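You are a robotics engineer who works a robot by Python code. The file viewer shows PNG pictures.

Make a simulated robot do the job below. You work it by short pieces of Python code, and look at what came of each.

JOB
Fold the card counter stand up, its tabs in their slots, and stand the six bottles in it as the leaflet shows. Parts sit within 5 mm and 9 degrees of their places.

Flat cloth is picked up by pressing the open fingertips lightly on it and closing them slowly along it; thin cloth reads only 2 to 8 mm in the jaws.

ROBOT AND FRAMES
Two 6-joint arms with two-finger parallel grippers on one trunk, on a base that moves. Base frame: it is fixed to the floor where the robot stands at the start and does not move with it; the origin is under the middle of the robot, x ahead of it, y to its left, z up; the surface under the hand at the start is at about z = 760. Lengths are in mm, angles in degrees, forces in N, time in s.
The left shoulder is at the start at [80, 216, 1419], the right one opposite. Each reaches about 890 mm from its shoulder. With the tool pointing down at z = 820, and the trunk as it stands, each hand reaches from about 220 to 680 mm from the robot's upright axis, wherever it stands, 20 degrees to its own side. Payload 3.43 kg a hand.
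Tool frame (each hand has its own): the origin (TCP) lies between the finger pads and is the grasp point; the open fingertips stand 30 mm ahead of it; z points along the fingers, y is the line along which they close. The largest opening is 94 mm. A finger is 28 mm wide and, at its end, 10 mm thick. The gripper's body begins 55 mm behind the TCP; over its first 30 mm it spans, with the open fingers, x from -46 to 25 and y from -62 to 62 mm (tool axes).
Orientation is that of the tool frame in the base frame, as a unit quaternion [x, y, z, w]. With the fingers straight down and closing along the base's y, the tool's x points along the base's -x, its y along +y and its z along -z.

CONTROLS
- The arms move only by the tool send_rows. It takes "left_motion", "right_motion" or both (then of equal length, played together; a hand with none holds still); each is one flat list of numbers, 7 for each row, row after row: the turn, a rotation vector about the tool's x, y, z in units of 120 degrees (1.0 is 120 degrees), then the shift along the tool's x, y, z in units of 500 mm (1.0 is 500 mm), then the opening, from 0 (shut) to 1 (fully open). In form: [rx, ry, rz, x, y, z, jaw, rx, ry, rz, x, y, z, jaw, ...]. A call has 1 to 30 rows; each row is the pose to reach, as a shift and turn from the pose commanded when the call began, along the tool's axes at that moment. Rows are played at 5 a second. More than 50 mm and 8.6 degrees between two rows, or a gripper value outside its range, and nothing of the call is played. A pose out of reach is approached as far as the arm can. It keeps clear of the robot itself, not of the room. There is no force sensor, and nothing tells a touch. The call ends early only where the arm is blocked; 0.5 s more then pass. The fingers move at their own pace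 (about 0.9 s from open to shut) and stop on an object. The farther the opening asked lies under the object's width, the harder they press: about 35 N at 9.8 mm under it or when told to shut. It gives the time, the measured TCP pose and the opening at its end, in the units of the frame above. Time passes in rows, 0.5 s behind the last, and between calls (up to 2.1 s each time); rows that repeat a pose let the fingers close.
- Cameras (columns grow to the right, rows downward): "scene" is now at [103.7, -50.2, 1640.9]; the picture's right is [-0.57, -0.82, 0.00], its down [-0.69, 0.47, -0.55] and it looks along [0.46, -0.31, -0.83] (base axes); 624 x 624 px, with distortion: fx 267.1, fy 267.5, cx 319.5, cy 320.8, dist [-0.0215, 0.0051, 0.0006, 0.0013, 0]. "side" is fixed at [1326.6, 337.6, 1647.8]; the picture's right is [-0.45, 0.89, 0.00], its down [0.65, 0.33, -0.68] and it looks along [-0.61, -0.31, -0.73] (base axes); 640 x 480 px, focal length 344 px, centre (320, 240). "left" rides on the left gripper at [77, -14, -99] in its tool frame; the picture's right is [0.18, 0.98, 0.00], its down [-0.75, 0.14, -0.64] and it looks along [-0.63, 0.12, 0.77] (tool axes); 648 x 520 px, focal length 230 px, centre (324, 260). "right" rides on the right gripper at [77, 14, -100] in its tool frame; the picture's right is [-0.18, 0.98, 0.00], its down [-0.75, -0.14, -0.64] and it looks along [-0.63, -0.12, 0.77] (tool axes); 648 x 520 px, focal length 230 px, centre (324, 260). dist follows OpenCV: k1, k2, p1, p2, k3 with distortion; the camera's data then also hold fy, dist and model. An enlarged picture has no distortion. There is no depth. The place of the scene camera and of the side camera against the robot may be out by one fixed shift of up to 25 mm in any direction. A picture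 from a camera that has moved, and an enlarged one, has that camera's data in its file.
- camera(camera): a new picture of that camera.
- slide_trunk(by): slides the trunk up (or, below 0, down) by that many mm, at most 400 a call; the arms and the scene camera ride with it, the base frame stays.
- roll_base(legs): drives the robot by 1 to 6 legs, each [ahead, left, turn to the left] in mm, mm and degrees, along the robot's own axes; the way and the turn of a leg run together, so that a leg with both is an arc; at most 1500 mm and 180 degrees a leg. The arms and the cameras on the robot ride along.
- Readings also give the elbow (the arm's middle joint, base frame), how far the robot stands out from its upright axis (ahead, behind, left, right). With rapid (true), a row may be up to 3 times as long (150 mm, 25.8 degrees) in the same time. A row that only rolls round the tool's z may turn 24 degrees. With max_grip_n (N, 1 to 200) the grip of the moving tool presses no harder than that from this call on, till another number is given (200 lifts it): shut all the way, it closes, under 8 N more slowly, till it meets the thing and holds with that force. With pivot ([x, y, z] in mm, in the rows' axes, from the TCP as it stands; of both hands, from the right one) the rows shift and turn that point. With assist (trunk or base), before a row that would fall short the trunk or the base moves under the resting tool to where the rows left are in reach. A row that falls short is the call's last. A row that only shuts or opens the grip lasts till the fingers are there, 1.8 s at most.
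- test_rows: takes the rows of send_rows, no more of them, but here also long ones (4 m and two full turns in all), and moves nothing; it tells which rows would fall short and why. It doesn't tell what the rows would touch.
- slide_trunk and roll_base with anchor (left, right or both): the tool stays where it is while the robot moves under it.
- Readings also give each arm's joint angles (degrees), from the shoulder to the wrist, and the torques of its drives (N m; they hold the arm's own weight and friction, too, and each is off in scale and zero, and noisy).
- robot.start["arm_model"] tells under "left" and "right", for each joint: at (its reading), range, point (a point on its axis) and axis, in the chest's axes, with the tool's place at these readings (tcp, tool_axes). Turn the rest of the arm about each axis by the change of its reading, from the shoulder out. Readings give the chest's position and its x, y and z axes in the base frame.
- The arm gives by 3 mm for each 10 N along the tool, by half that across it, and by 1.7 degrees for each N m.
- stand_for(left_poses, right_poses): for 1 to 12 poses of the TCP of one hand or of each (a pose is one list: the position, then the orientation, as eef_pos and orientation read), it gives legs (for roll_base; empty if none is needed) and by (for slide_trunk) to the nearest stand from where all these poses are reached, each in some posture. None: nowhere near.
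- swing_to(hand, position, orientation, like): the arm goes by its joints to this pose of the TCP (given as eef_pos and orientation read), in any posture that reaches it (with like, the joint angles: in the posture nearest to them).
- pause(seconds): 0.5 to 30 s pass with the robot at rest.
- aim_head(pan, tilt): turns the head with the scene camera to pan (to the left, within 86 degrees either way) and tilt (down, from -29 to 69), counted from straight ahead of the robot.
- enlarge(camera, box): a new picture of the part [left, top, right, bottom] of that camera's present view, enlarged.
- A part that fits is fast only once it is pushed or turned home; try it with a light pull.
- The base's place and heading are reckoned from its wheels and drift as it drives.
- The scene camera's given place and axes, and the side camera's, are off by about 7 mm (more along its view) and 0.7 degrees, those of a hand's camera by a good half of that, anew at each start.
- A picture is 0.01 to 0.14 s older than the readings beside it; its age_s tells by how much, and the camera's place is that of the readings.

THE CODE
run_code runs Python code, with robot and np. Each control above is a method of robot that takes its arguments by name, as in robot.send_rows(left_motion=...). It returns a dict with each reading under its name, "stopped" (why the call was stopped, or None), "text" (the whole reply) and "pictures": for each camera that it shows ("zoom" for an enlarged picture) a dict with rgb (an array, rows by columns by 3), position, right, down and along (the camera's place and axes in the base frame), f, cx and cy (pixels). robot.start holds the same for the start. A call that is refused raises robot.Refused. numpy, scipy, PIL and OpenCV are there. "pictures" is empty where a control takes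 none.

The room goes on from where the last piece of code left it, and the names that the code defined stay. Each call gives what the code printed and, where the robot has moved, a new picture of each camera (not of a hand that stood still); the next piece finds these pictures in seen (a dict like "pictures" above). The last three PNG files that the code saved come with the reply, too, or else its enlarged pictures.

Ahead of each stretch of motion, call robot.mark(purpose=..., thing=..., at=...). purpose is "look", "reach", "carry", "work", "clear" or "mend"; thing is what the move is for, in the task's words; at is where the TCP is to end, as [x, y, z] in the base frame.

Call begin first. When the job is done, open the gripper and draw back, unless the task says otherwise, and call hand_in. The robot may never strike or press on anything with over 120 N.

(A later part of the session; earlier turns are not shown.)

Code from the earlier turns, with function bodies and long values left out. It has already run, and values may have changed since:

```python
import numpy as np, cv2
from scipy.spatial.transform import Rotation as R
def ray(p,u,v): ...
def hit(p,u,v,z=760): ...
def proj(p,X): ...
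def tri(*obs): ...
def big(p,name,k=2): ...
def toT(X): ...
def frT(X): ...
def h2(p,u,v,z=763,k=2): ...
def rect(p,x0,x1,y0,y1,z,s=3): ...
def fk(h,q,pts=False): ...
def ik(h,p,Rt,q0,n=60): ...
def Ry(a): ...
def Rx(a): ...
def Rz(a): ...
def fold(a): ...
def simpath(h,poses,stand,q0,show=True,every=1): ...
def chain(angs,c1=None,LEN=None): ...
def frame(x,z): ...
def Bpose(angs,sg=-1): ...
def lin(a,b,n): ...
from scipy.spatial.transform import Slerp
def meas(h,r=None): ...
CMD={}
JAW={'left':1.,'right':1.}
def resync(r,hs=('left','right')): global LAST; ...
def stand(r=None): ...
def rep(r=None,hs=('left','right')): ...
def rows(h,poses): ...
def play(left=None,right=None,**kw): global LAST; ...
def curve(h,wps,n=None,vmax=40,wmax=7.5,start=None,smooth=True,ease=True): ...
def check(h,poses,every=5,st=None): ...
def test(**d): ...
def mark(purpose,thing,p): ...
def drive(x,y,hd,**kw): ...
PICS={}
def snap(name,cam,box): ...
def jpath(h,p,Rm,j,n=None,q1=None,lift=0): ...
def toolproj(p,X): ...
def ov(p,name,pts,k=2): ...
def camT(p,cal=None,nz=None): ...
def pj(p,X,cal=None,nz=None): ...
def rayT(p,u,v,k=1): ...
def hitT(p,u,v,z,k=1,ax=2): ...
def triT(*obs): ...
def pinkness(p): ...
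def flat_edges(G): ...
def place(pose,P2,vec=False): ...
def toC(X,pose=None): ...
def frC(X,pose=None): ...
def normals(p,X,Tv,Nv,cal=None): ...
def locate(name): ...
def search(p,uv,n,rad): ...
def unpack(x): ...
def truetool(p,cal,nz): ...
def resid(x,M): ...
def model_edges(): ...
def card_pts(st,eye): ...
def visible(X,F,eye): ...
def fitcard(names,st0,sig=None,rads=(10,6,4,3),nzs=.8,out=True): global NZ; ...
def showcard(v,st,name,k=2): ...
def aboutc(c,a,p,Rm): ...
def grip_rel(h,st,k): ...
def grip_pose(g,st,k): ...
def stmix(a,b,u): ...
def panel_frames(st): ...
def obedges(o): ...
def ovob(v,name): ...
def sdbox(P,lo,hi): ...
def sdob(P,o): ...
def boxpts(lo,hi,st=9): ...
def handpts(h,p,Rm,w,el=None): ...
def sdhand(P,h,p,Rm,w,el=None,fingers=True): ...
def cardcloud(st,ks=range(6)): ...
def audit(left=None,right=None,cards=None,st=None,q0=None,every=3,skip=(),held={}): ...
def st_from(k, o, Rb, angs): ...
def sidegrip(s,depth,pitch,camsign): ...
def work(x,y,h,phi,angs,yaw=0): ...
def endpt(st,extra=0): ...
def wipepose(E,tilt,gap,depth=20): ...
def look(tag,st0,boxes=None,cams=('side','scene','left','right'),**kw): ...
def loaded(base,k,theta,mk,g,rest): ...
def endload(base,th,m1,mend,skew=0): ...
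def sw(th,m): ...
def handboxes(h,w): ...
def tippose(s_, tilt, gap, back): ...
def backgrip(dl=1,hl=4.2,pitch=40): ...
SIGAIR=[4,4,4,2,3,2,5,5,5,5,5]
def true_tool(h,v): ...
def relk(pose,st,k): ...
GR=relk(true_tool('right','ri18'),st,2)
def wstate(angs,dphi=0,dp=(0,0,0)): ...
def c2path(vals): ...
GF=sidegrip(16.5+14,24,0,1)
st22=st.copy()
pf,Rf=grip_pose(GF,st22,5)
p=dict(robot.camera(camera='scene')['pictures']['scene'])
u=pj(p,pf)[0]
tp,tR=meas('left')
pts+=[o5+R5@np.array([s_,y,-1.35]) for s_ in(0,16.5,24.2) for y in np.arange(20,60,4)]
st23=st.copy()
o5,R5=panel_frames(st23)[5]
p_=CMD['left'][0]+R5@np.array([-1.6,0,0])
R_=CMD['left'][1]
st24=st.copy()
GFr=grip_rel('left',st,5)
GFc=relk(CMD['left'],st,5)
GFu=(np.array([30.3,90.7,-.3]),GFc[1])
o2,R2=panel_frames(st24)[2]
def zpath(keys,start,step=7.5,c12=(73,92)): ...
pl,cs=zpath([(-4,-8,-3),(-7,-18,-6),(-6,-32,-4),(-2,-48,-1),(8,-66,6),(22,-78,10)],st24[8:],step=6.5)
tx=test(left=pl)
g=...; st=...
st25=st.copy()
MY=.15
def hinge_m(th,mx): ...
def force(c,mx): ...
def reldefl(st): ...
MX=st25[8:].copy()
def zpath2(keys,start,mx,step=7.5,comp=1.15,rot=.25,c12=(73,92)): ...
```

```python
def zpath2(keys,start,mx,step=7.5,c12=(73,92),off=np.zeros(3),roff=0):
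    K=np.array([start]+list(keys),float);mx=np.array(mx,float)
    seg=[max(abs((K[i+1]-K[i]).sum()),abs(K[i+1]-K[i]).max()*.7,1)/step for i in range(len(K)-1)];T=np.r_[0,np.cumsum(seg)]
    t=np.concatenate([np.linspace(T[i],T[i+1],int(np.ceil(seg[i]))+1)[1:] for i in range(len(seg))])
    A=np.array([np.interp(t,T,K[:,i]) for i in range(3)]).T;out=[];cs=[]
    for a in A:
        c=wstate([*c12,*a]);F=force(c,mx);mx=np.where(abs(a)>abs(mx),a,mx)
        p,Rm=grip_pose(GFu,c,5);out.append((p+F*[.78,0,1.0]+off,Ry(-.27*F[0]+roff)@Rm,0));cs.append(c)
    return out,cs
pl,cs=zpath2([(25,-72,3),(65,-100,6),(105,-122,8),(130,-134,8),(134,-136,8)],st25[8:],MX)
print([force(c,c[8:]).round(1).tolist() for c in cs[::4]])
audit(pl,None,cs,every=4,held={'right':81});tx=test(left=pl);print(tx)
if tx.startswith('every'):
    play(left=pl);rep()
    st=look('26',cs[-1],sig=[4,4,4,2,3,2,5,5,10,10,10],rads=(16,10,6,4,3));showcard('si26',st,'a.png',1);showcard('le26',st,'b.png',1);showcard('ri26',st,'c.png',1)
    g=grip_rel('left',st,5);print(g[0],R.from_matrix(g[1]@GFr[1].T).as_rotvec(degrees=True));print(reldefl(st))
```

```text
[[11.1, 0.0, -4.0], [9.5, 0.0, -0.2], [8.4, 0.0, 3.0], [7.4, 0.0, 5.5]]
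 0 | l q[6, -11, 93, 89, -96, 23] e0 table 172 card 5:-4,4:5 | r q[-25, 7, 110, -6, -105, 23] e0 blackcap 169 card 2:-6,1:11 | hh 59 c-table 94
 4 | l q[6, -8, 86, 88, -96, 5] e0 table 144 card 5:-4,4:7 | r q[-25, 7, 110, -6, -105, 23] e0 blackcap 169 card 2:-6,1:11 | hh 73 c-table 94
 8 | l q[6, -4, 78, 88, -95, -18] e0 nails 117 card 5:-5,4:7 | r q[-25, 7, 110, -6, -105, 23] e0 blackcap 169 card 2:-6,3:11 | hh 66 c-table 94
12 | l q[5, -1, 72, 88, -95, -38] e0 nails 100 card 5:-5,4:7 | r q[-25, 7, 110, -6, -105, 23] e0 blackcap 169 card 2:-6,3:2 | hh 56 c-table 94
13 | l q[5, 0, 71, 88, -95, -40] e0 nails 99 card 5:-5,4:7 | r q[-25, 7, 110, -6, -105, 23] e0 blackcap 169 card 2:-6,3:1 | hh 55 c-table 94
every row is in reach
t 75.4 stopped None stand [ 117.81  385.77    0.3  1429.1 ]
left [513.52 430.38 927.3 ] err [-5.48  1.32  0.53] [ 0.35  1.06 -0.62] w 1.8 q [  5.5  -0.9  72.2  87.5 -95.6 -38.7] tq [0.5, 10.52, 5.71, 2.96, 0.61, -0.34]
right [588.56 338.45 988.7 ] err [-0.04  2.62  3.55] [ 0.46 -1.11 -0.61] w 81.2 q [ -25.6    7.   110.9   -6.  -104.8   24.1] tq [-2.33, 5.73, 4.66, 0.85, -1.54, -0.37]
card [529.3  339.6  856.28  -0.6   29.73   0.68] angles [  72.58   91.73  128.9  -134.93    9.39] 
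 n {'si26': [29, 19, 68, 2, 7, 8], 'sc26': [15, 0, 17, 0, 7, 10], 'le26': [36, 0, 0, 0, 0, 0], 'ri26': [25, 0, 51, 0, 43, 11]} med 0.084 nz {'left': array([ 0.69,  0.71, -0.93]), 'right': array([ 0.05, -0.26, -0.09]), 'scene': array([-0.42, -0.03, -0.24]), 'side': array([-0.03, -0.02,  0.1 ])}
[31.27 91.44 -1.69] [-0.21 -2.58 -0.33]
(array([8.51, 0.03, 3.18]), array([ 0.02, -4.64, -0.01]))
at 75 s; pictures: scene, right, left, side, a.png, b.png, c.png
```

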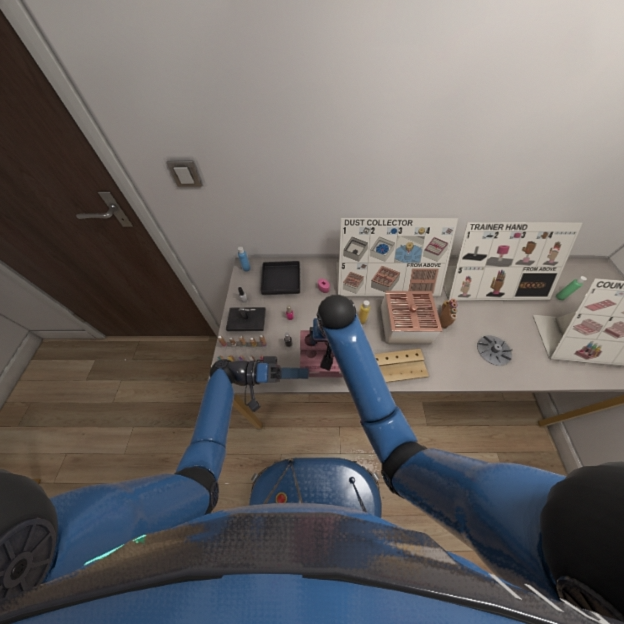

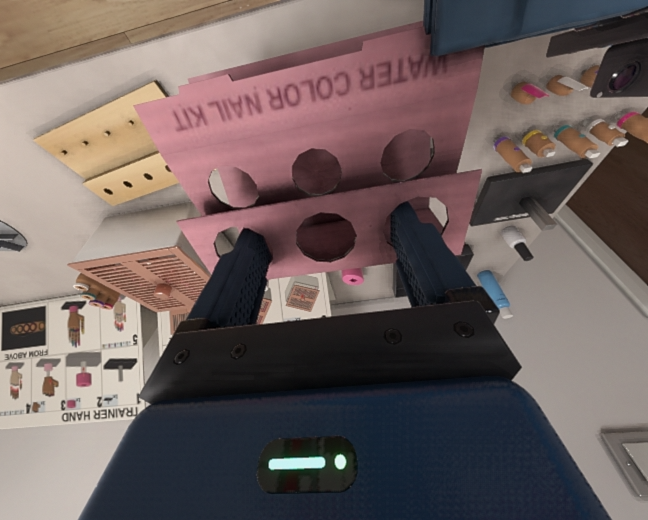

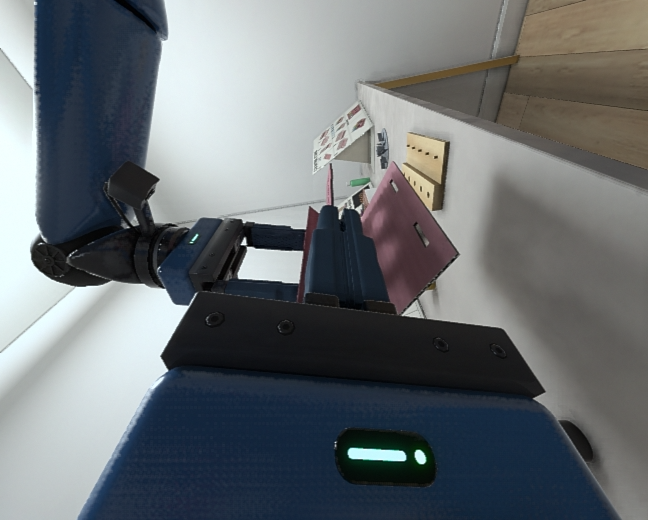

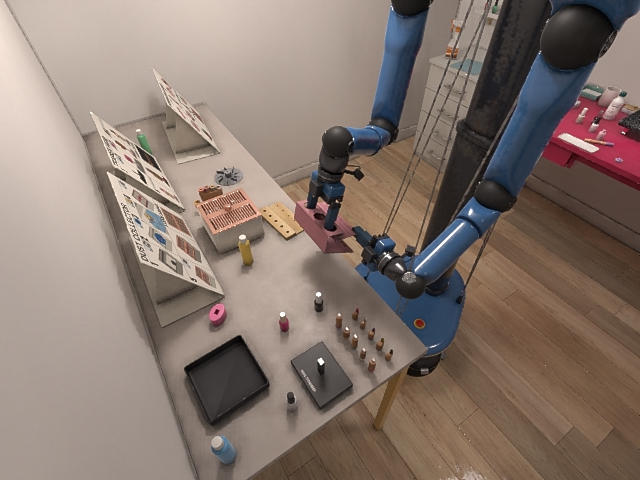

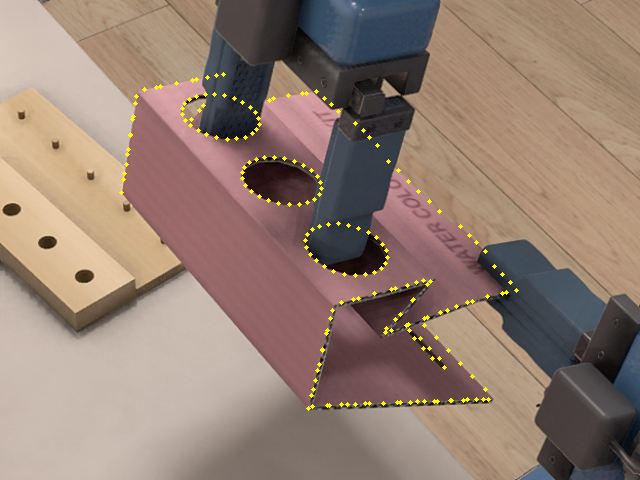

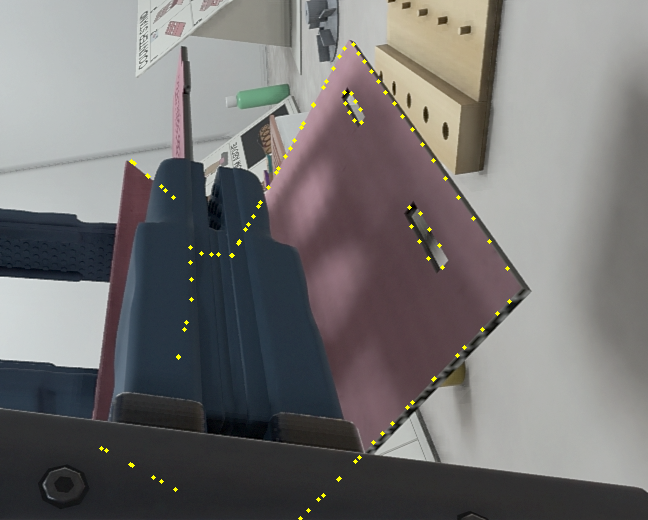

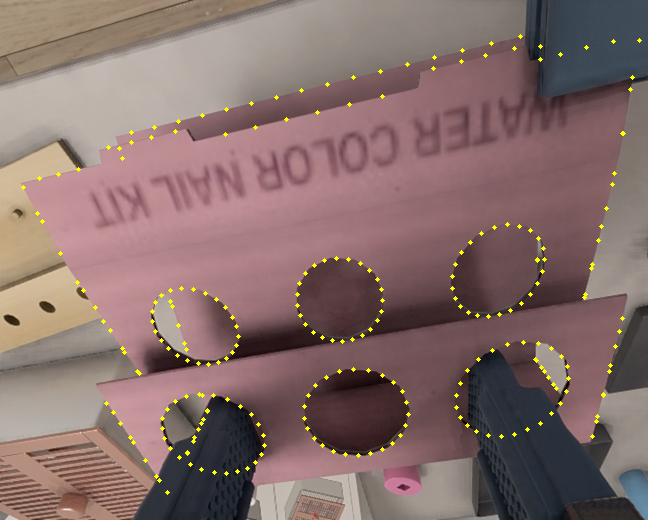

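```python
st26=st.copy()
def incr(stn,angs_list,extra=(0,0,0)):
    pa,Ra=grip_pose(GFu,wstate(stn[6:]),5);out=[];cs=[];n=len(angs_list)
    for i,a in enumerate(angs_list):
        c=wstate([*stn[6:8],*a]);p,Rm=grip_pose(GFu,c,5)
        out.append((CMD['left'][0]+p-pa+np.array(extra)*(i+1)/n,Rm@Ra.T@CMD['left'][1],0));cs.append(c)
    return out,cs
pl,cs=incr(st26,[(133,-137.5,9),(137.5,-140.5,9),(140.5,-142.5,9)])
play(left=pl);rep()
st=look('27',cs[-1],sig=[4,4,4,2,3,2,5,5,10,10,10],rads=(10,6,4,3));showcard('si27',st,'a.png',2);showcard('ri27',st,'c.png',2)
g=grip_rel('left',st,5);print(g[0],R.from_matrix(g[1]@GFr[1].T).as_rotvec(degrees=True));print(reldefl(st))
g=relk(true_tool('right','ri27'),st,2);print('right',g[0],R.from_matrix(g[1]@GR[1].T).as_rotvec(degrees=True))
```

```text
t 76.4 stopped None stand [ 117.86  385.69    0.3  1429.1 ]
left [519.43 429.8  924.9 ] err [-4.4   0.7  -2.08] [ 0.29  0.81 -0.91] w 1.8 q [  5.4   0.2  70.8  87.4 -95.7 -43. ] tq [0.75, 11.07, 6.24, 3.13, 0.79, -0.34]
right [589.68 337.14 990.  ] err [1.08 1.31 4.85] [ 0.33 -1.4  -0.88] w 81.2 q [ -25.6    7.   110.9   -6.2 -104.7   24.2] tq [-2.84, 5.41, 4.55, 1.34, -1.92, -0.43]
card [530.17 339.41 856.36  -0.77  29.94   0.67] angles [  72.44   91.75  137.78 -139.64    8.38] 
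 n {'si27': [26, 19, 66, 2, 8, 7], 'sc27': [19, 0, 19, 1, 6, 9], 'le27': [41, 0, 0, 1, 0, 0], 'ri27': [27, 0, 52, 2, 29, 13]} med 0.082 nz {'left': array([ 1.21,  0.42, -2.9 ]), 'right': array([-0.34, -0.69, -0.41]), 'scene': array([-0.16, -0.01, -0.01]), 'side': array([-0.  ,  0.01,  0.07])}
[30.88 90.99  0.09] [-0.12 -3.21 -0.24]
(array([9.31, 0.03, 4.5 ]), array([ 0.03, -5.1 , -0.02]))
right [ 28.73  -1.15 -21.79] [ 0.   -0.27 -0.04]
at 76 s; pictures: scene, left, side, a.png, c.png
```

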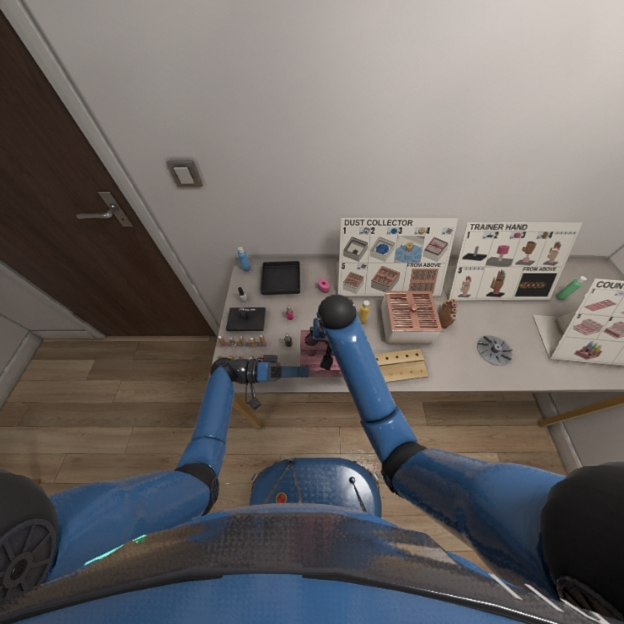

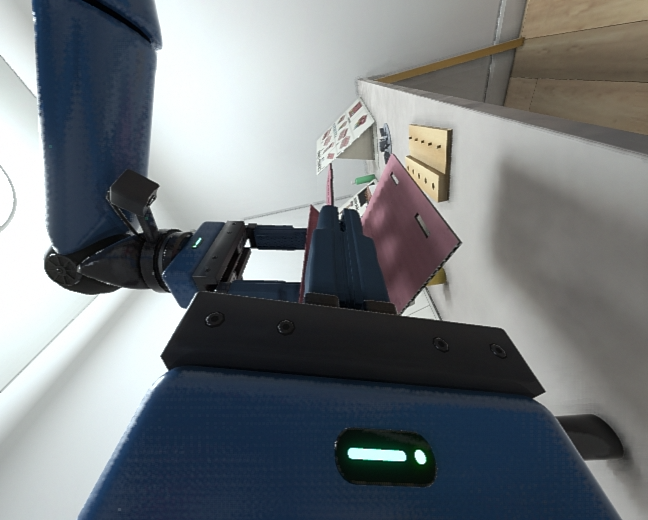

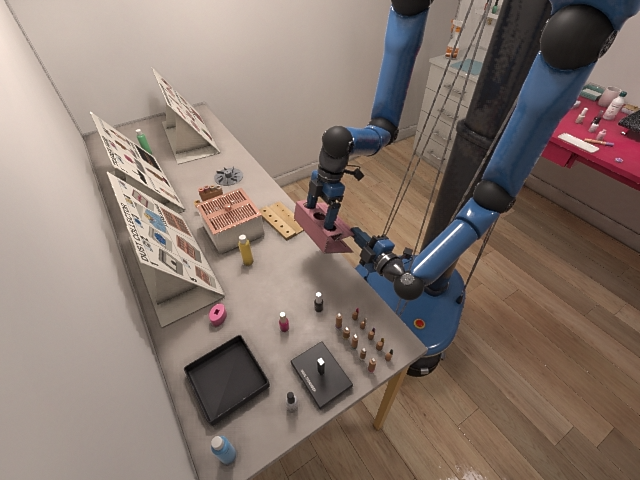

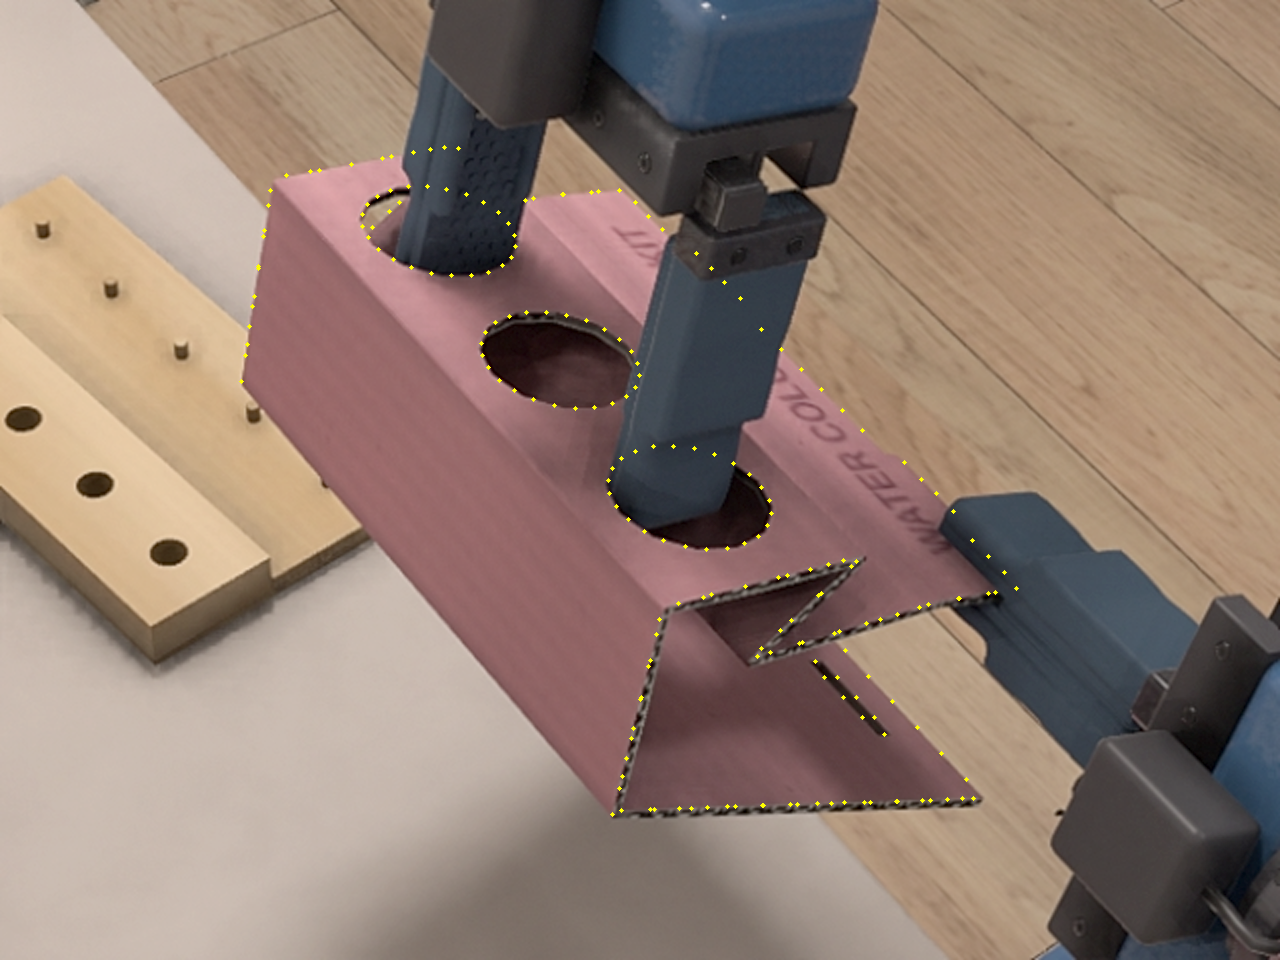

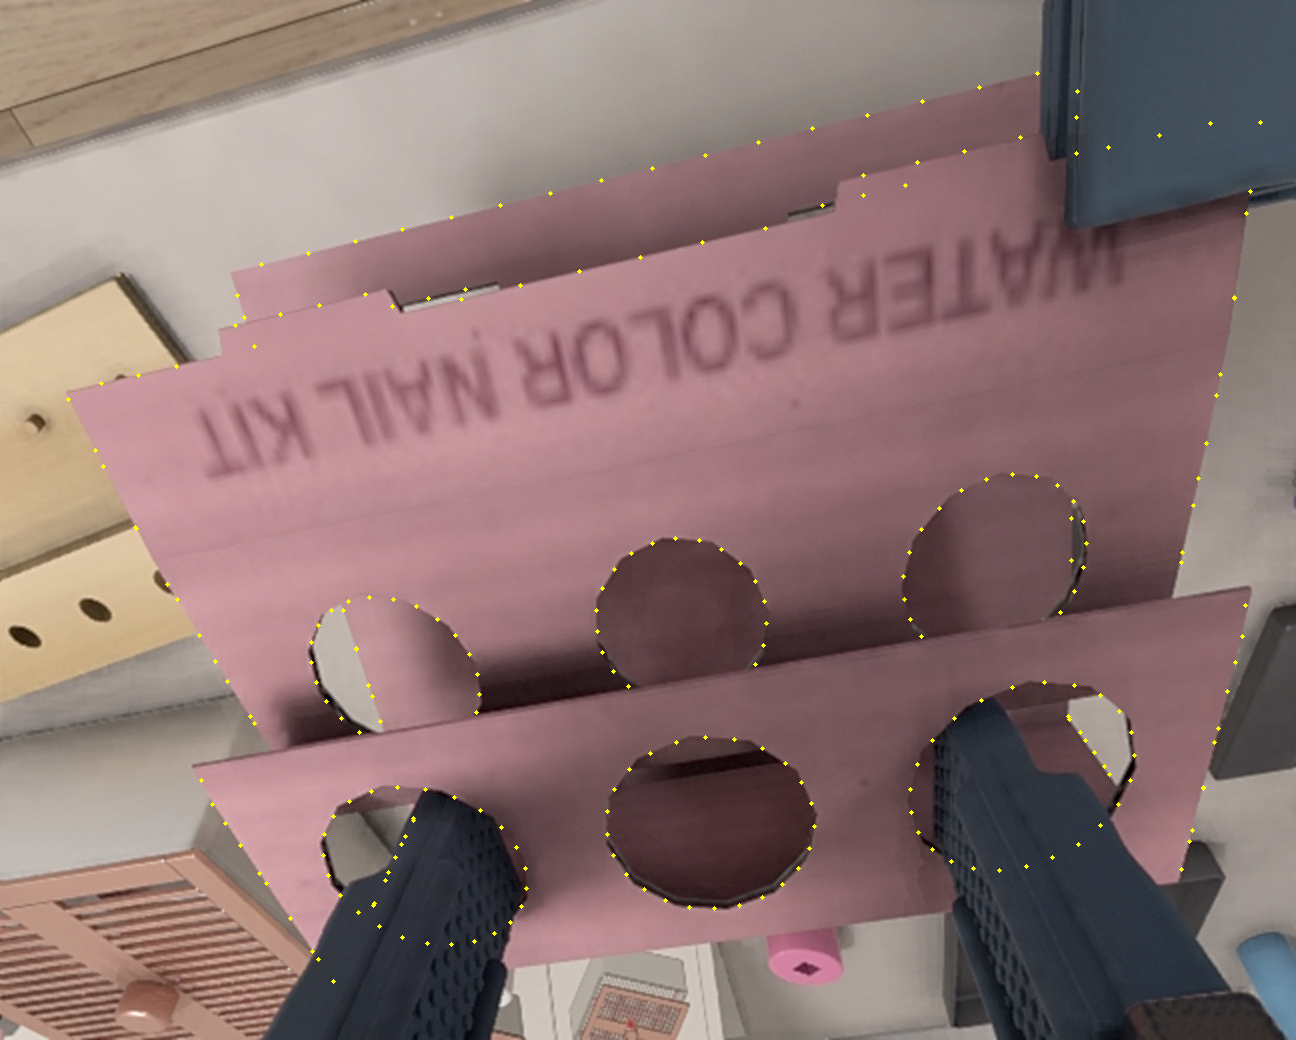

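```python
st27=st.copy();p1,_=incr(st27,[(140.5,-142.5,8.4)]);MX=np.array([140,-142,9.])
pl,cs=zpath2([(125,-132,22),(104,-120,60),(96,-116,100),(92,-116,130),(92,-116,134)],[140,-142,9],MX,off=np.array([1.5,0,0]),roff=-3)
pl=p1+pl;cs=[st27]+cs
print([force(c,[140,-142,c[10]]).round(1).tolist() for c in cs[::4]],len(pl))
audit(pl,None,cs,every=4,held={'right':81});tx=test(left=pl);print(tx)
```

```text
[[7.1, 0.0, 5.9], [3.2, 0.0, 4.9], [2.3, 0.0, 4.2], [2.0, 0.0, 4.0], [1.9, 0.0, 4.0]] 17
 0 | l q[5, 0, 71, 88, -95, -43] e0 nails 100 card 5:-4,4:8 | r q[-25, 7, 110, -6, -105, 23] e0 blackcap 169 card 2:-5,3:-3 | hh 49 c-table 95
 4 | l q[6, 0, 69, 88, -95, -68] e0 nails 93 card 5:-3,4:8 | r q[-25, 7, 110, -6, -105, 23] e0 blackcap 169 card 2:-6,3:7 | hh 61 c-table 94
 8 | l q[5, 1, 65, 88, -95, -98] e0 table 50 card 5:-3,4:9 | r q[-25, 7, 110, -6, -105, 23] e0 blackcap 169 card 2:-6,3:9 | hh 59 c-table 94
12 | l q[5, 3, 63, 88, -95, -126] e0 table 43 card 5:-5,4:4 | r q[-25, 7, 110, -6, -105, 23] e0 blackcap 169 card 2:-6,3:11 | hh 52 c-table 94
16 | l q[5, 5, 63, 88, -94, -149] e0 nails 28 card 5:-6,4:-1 | r q[-25, 7, 110, -6, -105, 23] e0 blackcap 169 card 2:-6,3:11 | hh 45 c-table 94
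every row is in reach
at 76 s; pictures: scene, side
```

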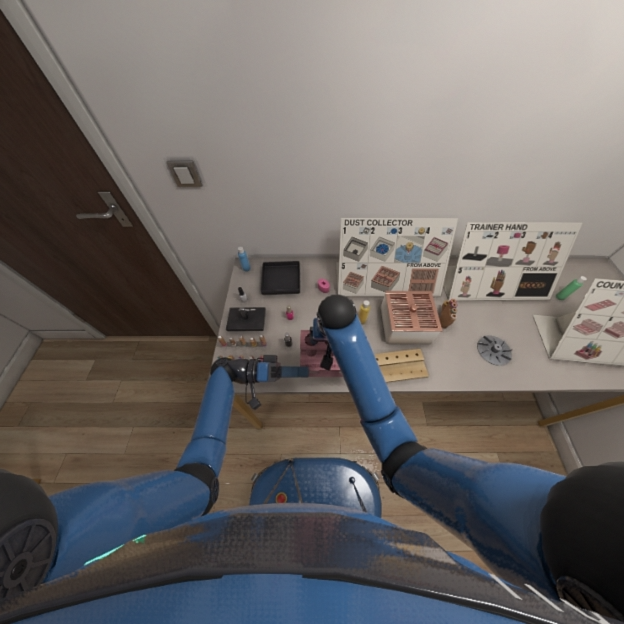

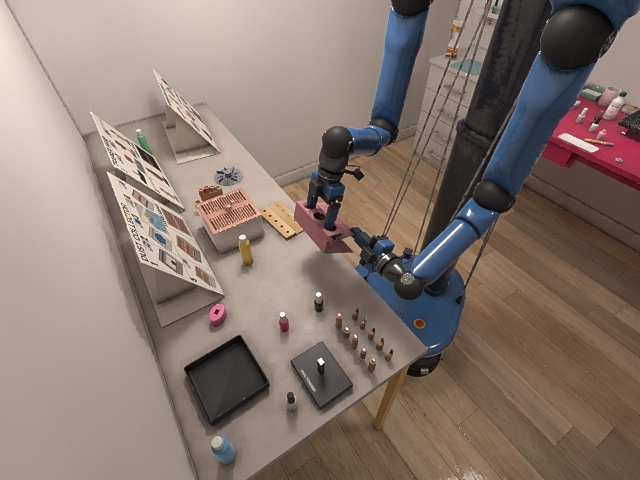

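```python
mark('work','card counter stand',pl[-1][0])
play(left=pl);rep()
st=look('28',cs[-1],sig=[4,4,4,2,3,2,5,5,10,10,10],rads=(16,10,6,4,3));showcard('si28',st,'a.png',2);showcard('le28',st,'b.png',2);showcard('ri28',st,'c.png',1)
g=grip_rel('left',st,5);print(g[0],R.from_matrix(g[1]@GFr[1].T).as_rotvec(degrees=True));print(reldefl(st))
```

```text
t 80.7 stopped None stand [ 118.03  385.79    0.3  1429.1 ]
left [538.79 429.25 917.  ] err [-2.85 -0.06  1.72] [-0.32  0.29 -0.19] w 1.8 q [   5.     4.    64.1   88.1  -94.7 -148.2] tq [-0.36, 7.31, 5.31, 1.98, -0.61, -0.17]
right [587.29 339.44 987.9 ] err [-1.32  3.61  2.75] [-0.15 -0.43 -0.07] w 81.2 q [ -25.8    7.   110.6   -6.  -105.4   23.6] tq [0.28, 9.42, 6.2, 0.08, -0.06, -0.05]
card [525.29 338.5  855.57   0.22  29.04   0.15] angles [  72.34   92.1    90.29 -116.9   180.47] 
 n {'si28': [30, 19, 59, 5, 38, 9], 'sc28': [25, 0, 16, 1, 20, 2], 'le28': [49, 2, 24, 0, 13, 2], 'ri28': [44, 0, 54, 8, 63, 6]} med 0.114 nz {'left': array([4.16, 0.08, 0.04]), 'right': array([-0.07, -0.8 , -0.18]), 'scene': array([-0.26,  0.03, -0.05]), 'side': array([0.02, 0.04, 0.02])}
[ 21.02  90.82 -19.13] [-0.47 41.08 -0.28]
(array([ -9.72,  -0.02, -16.58]), array([-0.36, 40.35,  0.16]))
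at 81 s; pictures: scene, left, side, a.png, b.png, c.png
```

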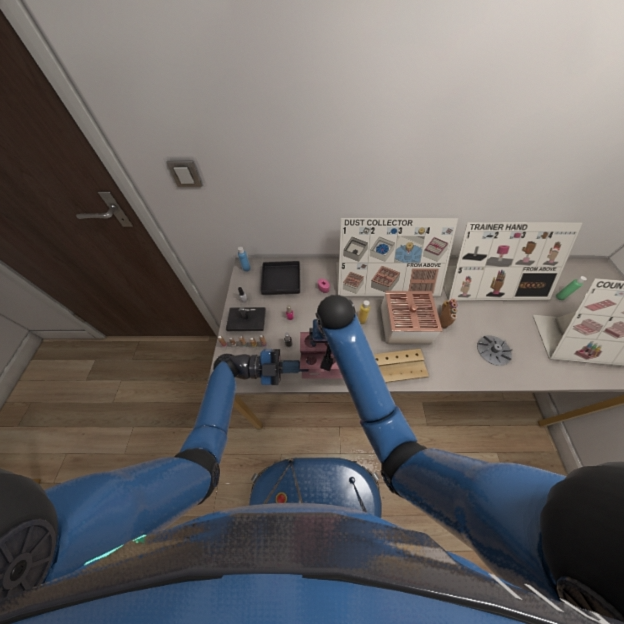

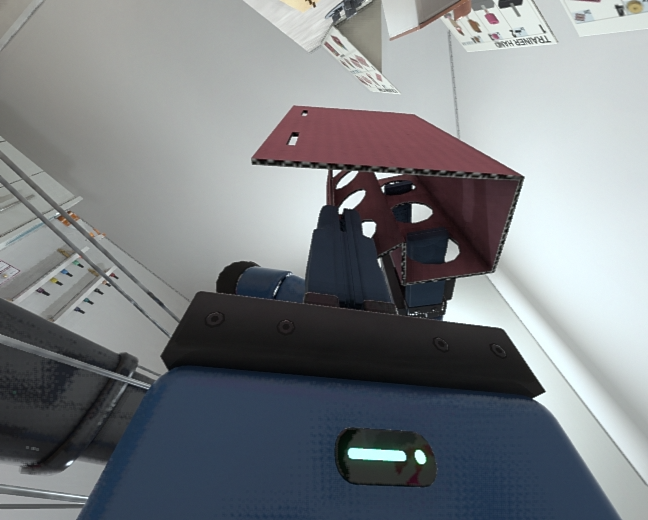

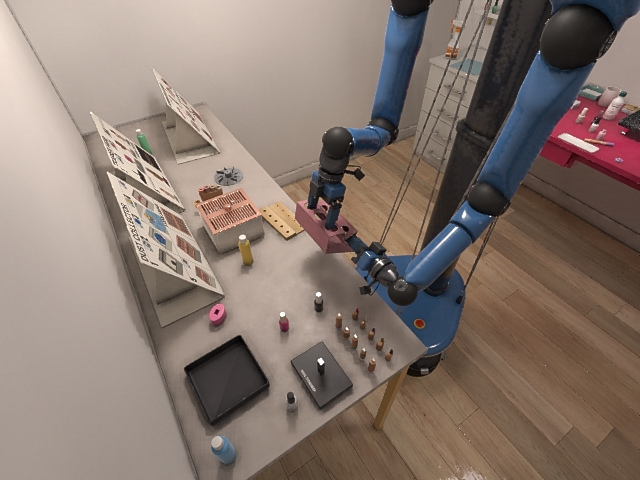

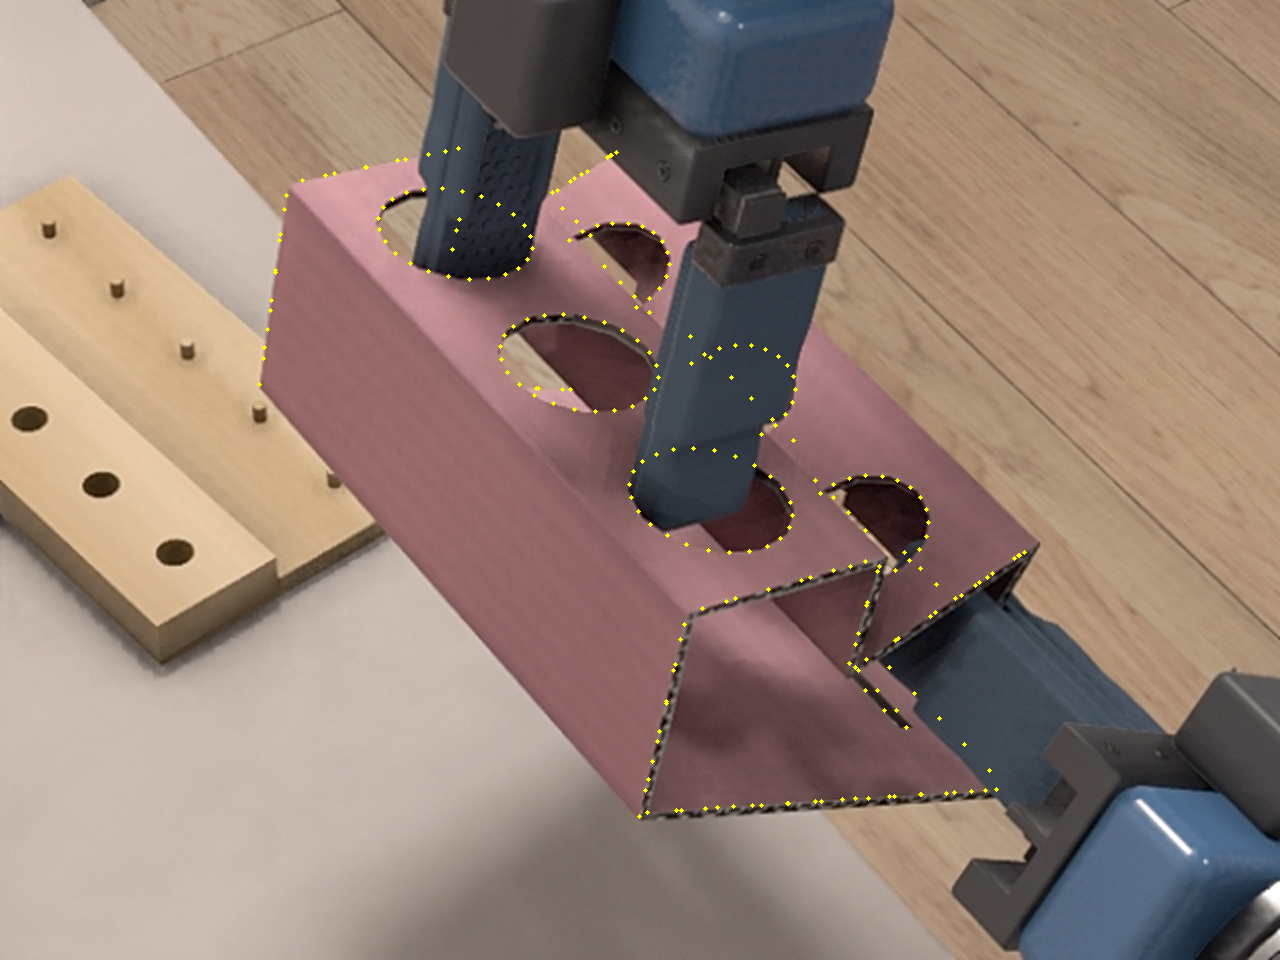

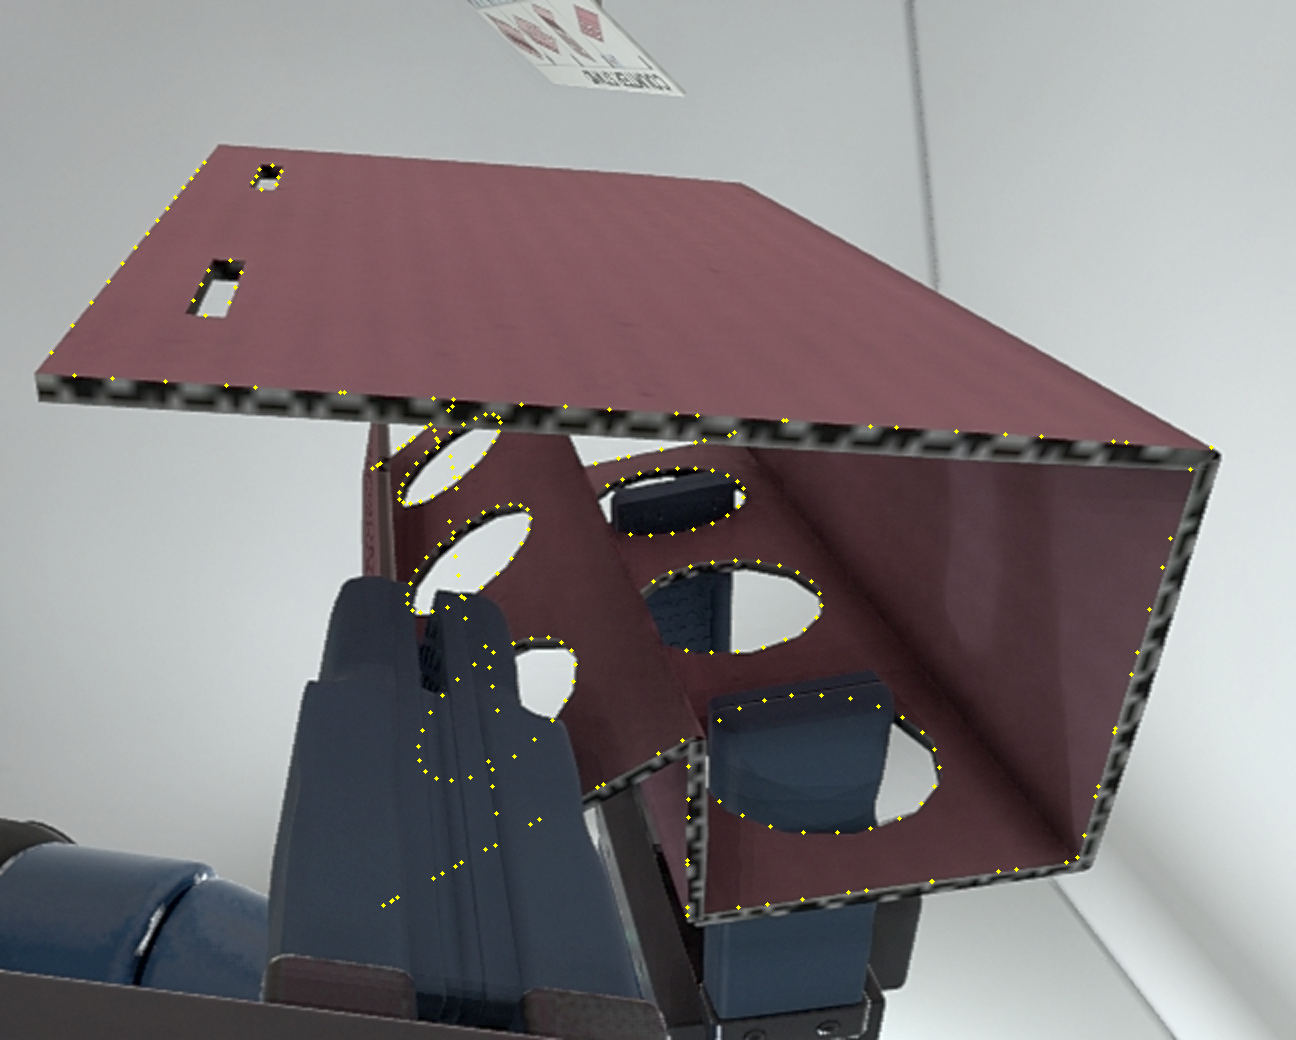

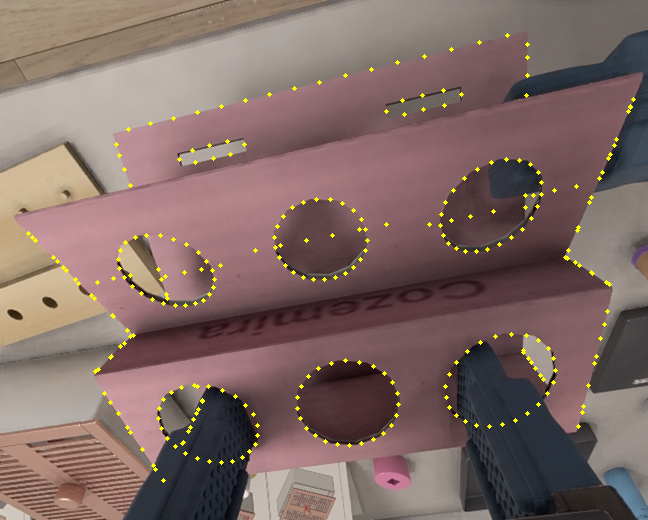

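```python
s0=st.copy();s0[10]=137
st=fitcard(['si28','sc28','le28','ri28'],s0,sig=[4,4,4,2,3,2,5,5,10,10,.3],rads=(4,3));st28=st.copy()
o5,R5=panel_frames(st)[5];e=o5+R5@np.array([0,84.7,0]);p=dict(robot.camera(camera='side')['pictures']['side']);p['cam']='side';u=pj(p,e)[0]
snap('x','side',[int(u[0]-24),int(u[1]-12),int(u[0]+16),int(u[1]+18)])
pts=[]
for a in(130,137,144):
    s_=st.copy();s_[10]=a;o5,R5=panel_frames(s_)[5];pts+=[o5+R5@np.array([q,84.7,0]) for q in(0,8,12,16)]
ov(PICS['x'],'a.png',pj(PICS['x'],np.array(pts)))
```

```text
card [525.41 338.48 855.51   0.23  29.12   0.16] angles [  72.29   92.15   90.24 -116.98  137.01] 
 n {'si28': [30, 19, 59, 5, 39, 2], 'sc28': [25, 0, 16, 1, 20, 0], 'le28': [31, 0, 25, 0, 15, 0], 'ri28': [47, 0, 54, 8, 63, 0]} med 0.134 nz {'left': array([ 3.1 ,  0.13, -0.06]), 'right': array([-0.07, -0.84, -0.19]), 'scene': array([-0.26,  0.01, -0.12]), 'side': array([0.01, 0.04, 0.05])}
at 81 s; pictures: a.png
```

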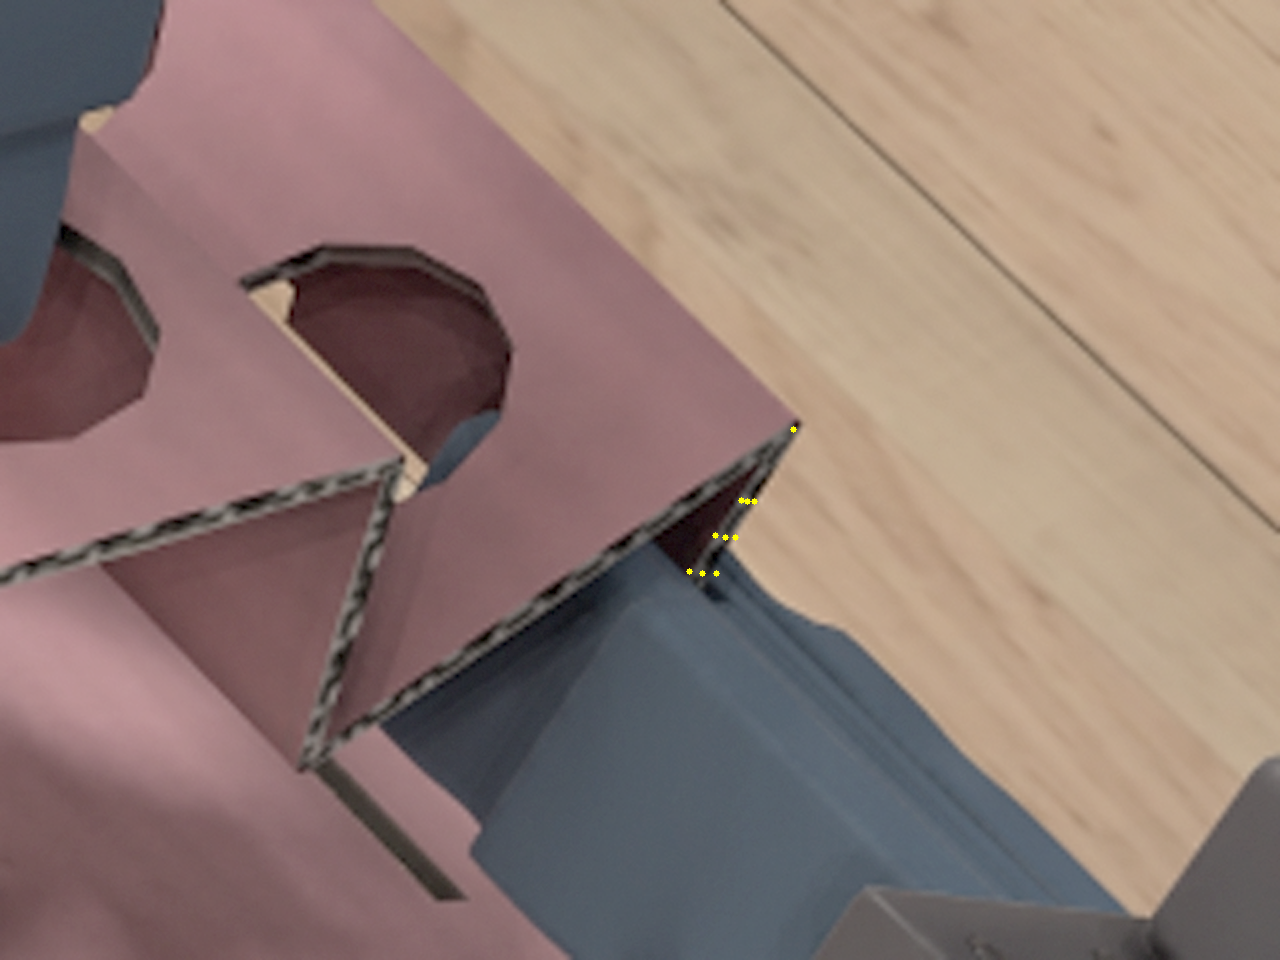

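```python
st28[10]=135
p1,c1_=incr(st28,[(90,-117,139.5),(90,-117,142.5),(90,-117,142.5)])
MX=np.array([140,-142,141.])
pl,cs=zpath2([(90,-108,122),(90,-98,104),(90,-91,91)],[90,-117,140],MX,off=np.array([.5,0,0]),roff=-1)
pl=p1+pl+[(pl[-1][0],pl[-1][1],.16)];cs=c1_+cs
audit(pl,None,cs,every=3,held={'right':81});tx=test(left=pl);print(tx)
if tx.startswith('every'):
    play(left=pl);rep()
    st=look('29',cs[-1],sig=[4,4,4,2,3,2,5,5,10,10,5],rads=(12,6,4,3));showcard('si29',st,'a.png',2);showcard('le29',st,'b.png',2);showcard('ri29',st,'c.png',1)
```

```text
0 | l q[5, 5, 63, 88, -94, -153] e0 nails 26 card 5:-5,4:-1 | r q[-25, 7, 110, -6, -105, 23] e0 blackcap 169 card 2:-6,1:11 | hh 43 c-table 93
 3 | l q[5, 4, 63, 88, -95, -146] e0 nails 29 card 5:-4,4:0 | r q[-25, 7, 110, -6, -105, 23] e0 blackcap 169 card 2:-6,1:11 | hh 48 c-table 94
 6 | l q[5, 5, 58, 88, -94, -137] e0 table 28 card 5:-3,4:8 | r q[-25, 7, 110, -6, -105, 23] e0 blackcap 169 card 2:-6,1:11 | hh 62 c-table 94
 9 | l q[5, 6, 56, 87, -94, -133] e0 table 20 card 0:4,5:5 | r q[-25, 7, 110, -6, -105, 23] e0 blackcap 169 card 2:-6,1:11 | hh 63 c-table 94
every row is in reach
Traceback (most recent call last):
  File "code62", line 9, in <module>
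    play(left=pl);rep()
    ~~~~^^^^^^^^^
  File "code11", line 32, in play
    r=robot.send_rows(**{h+'_motion':rows(h,v[i:i+m]) for h,v in d.items()},**kw);LAST=r
Refused: row 4 steps farther than a row can; nothing moved
at 81 s; pictures: scene, side
```

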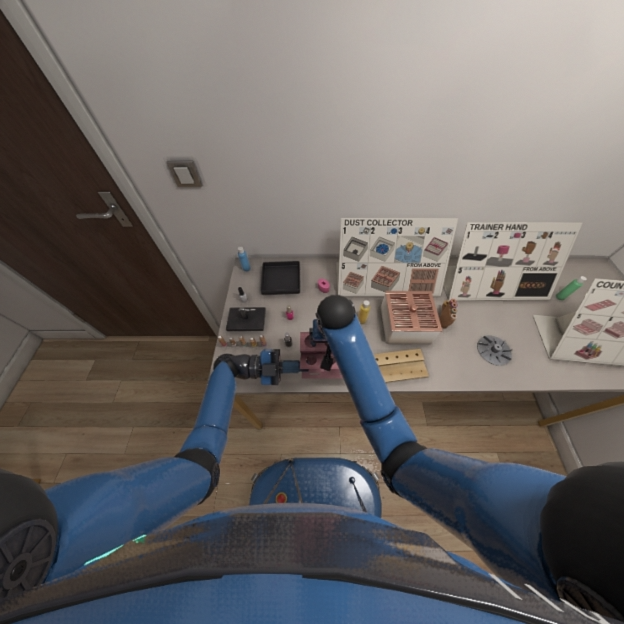

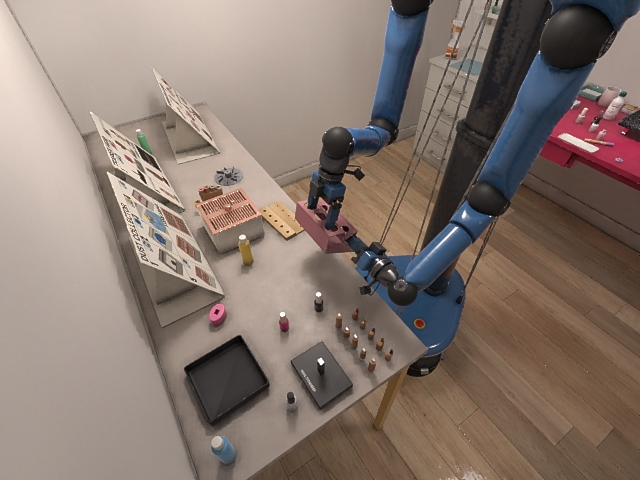

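```python
def densify(h,poses):
    out=[];prev=(*CMD[h],JAW[h])
    for o in poses:
        k=int(np.ceil(max(np.linalg.norm(o[0]-prev[0])/49,np.degrees(R.from_matrix(prev[1].T@o[1]).magnitude())/8.4,1e-6)))
        sl=Slerp([0,1],R.from_matrix([prev[1],o[1]]))
        out+=[(prev[0]+(o[0]-prev[0])*u,sl(u).as_matrix(),o[2]) for u in np.arange(1,k+1)/k];prev=o
    return out
pl=densify('left',pl[:2]+pl[3:])
play(left=pl);rep()
st=look('29',cs[-1],sig=[4,4,4,2,3,2,5,5,10,10,5],rads=(12,6,4,3));showcard('si29',st,'a.png',2);showcard('le29',st,'b.png',2);showcard('ri29',st,'c.png',1)
```

```text
t 83.1 stopped None stand [ 118.07  385.92    0.3  1429.1 ]
left [528.43 430.69 887.2 ] err [-0.54  1.36  1.09] [-0.22  0.01 -0.18] w 14.7 q [   5.3    5.2   56.7   87.5  -94.7 -132.2] tq [-0.33, 6.34, 3.97, 0.88, -0.48, 0.04]
right [586.57 337.51 985.4 ] err [-2.04  1.68  0.25] [-0.27 -0.46  0.03] w 81.2 q [ -25.9    6.9  110.4   -6.2 -105.2   23.5] tq [0.09, 11.41, 7.41, -0.05, 0.22, 0.03]
card [525.19 338.15 854.33   0.43  29.     0.02] angles [ 72.47  91.93  92.26 -95.68 105.58] 
 n {'si29': [16, 19, 58, 4, 33, 1], 'sc29': [13, 0, 16, 4, 28, 0], 'le29': [51, 0, 5, 0, 3, 3], 'ri29': [22, 0, 51, 8, 71, 0]} med 0.082 nz {'left': array([4.26, 0.42, 0.19]), 'right': array([-0.12, -1.71, -0.66]), 'scene': array([-0.16,  0.13, -0.17]), 'side': array([ 0.01, -0.02,  0.06])}
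at 83 s; pictures: scene, left, side, a.png, b.png, c.png
```

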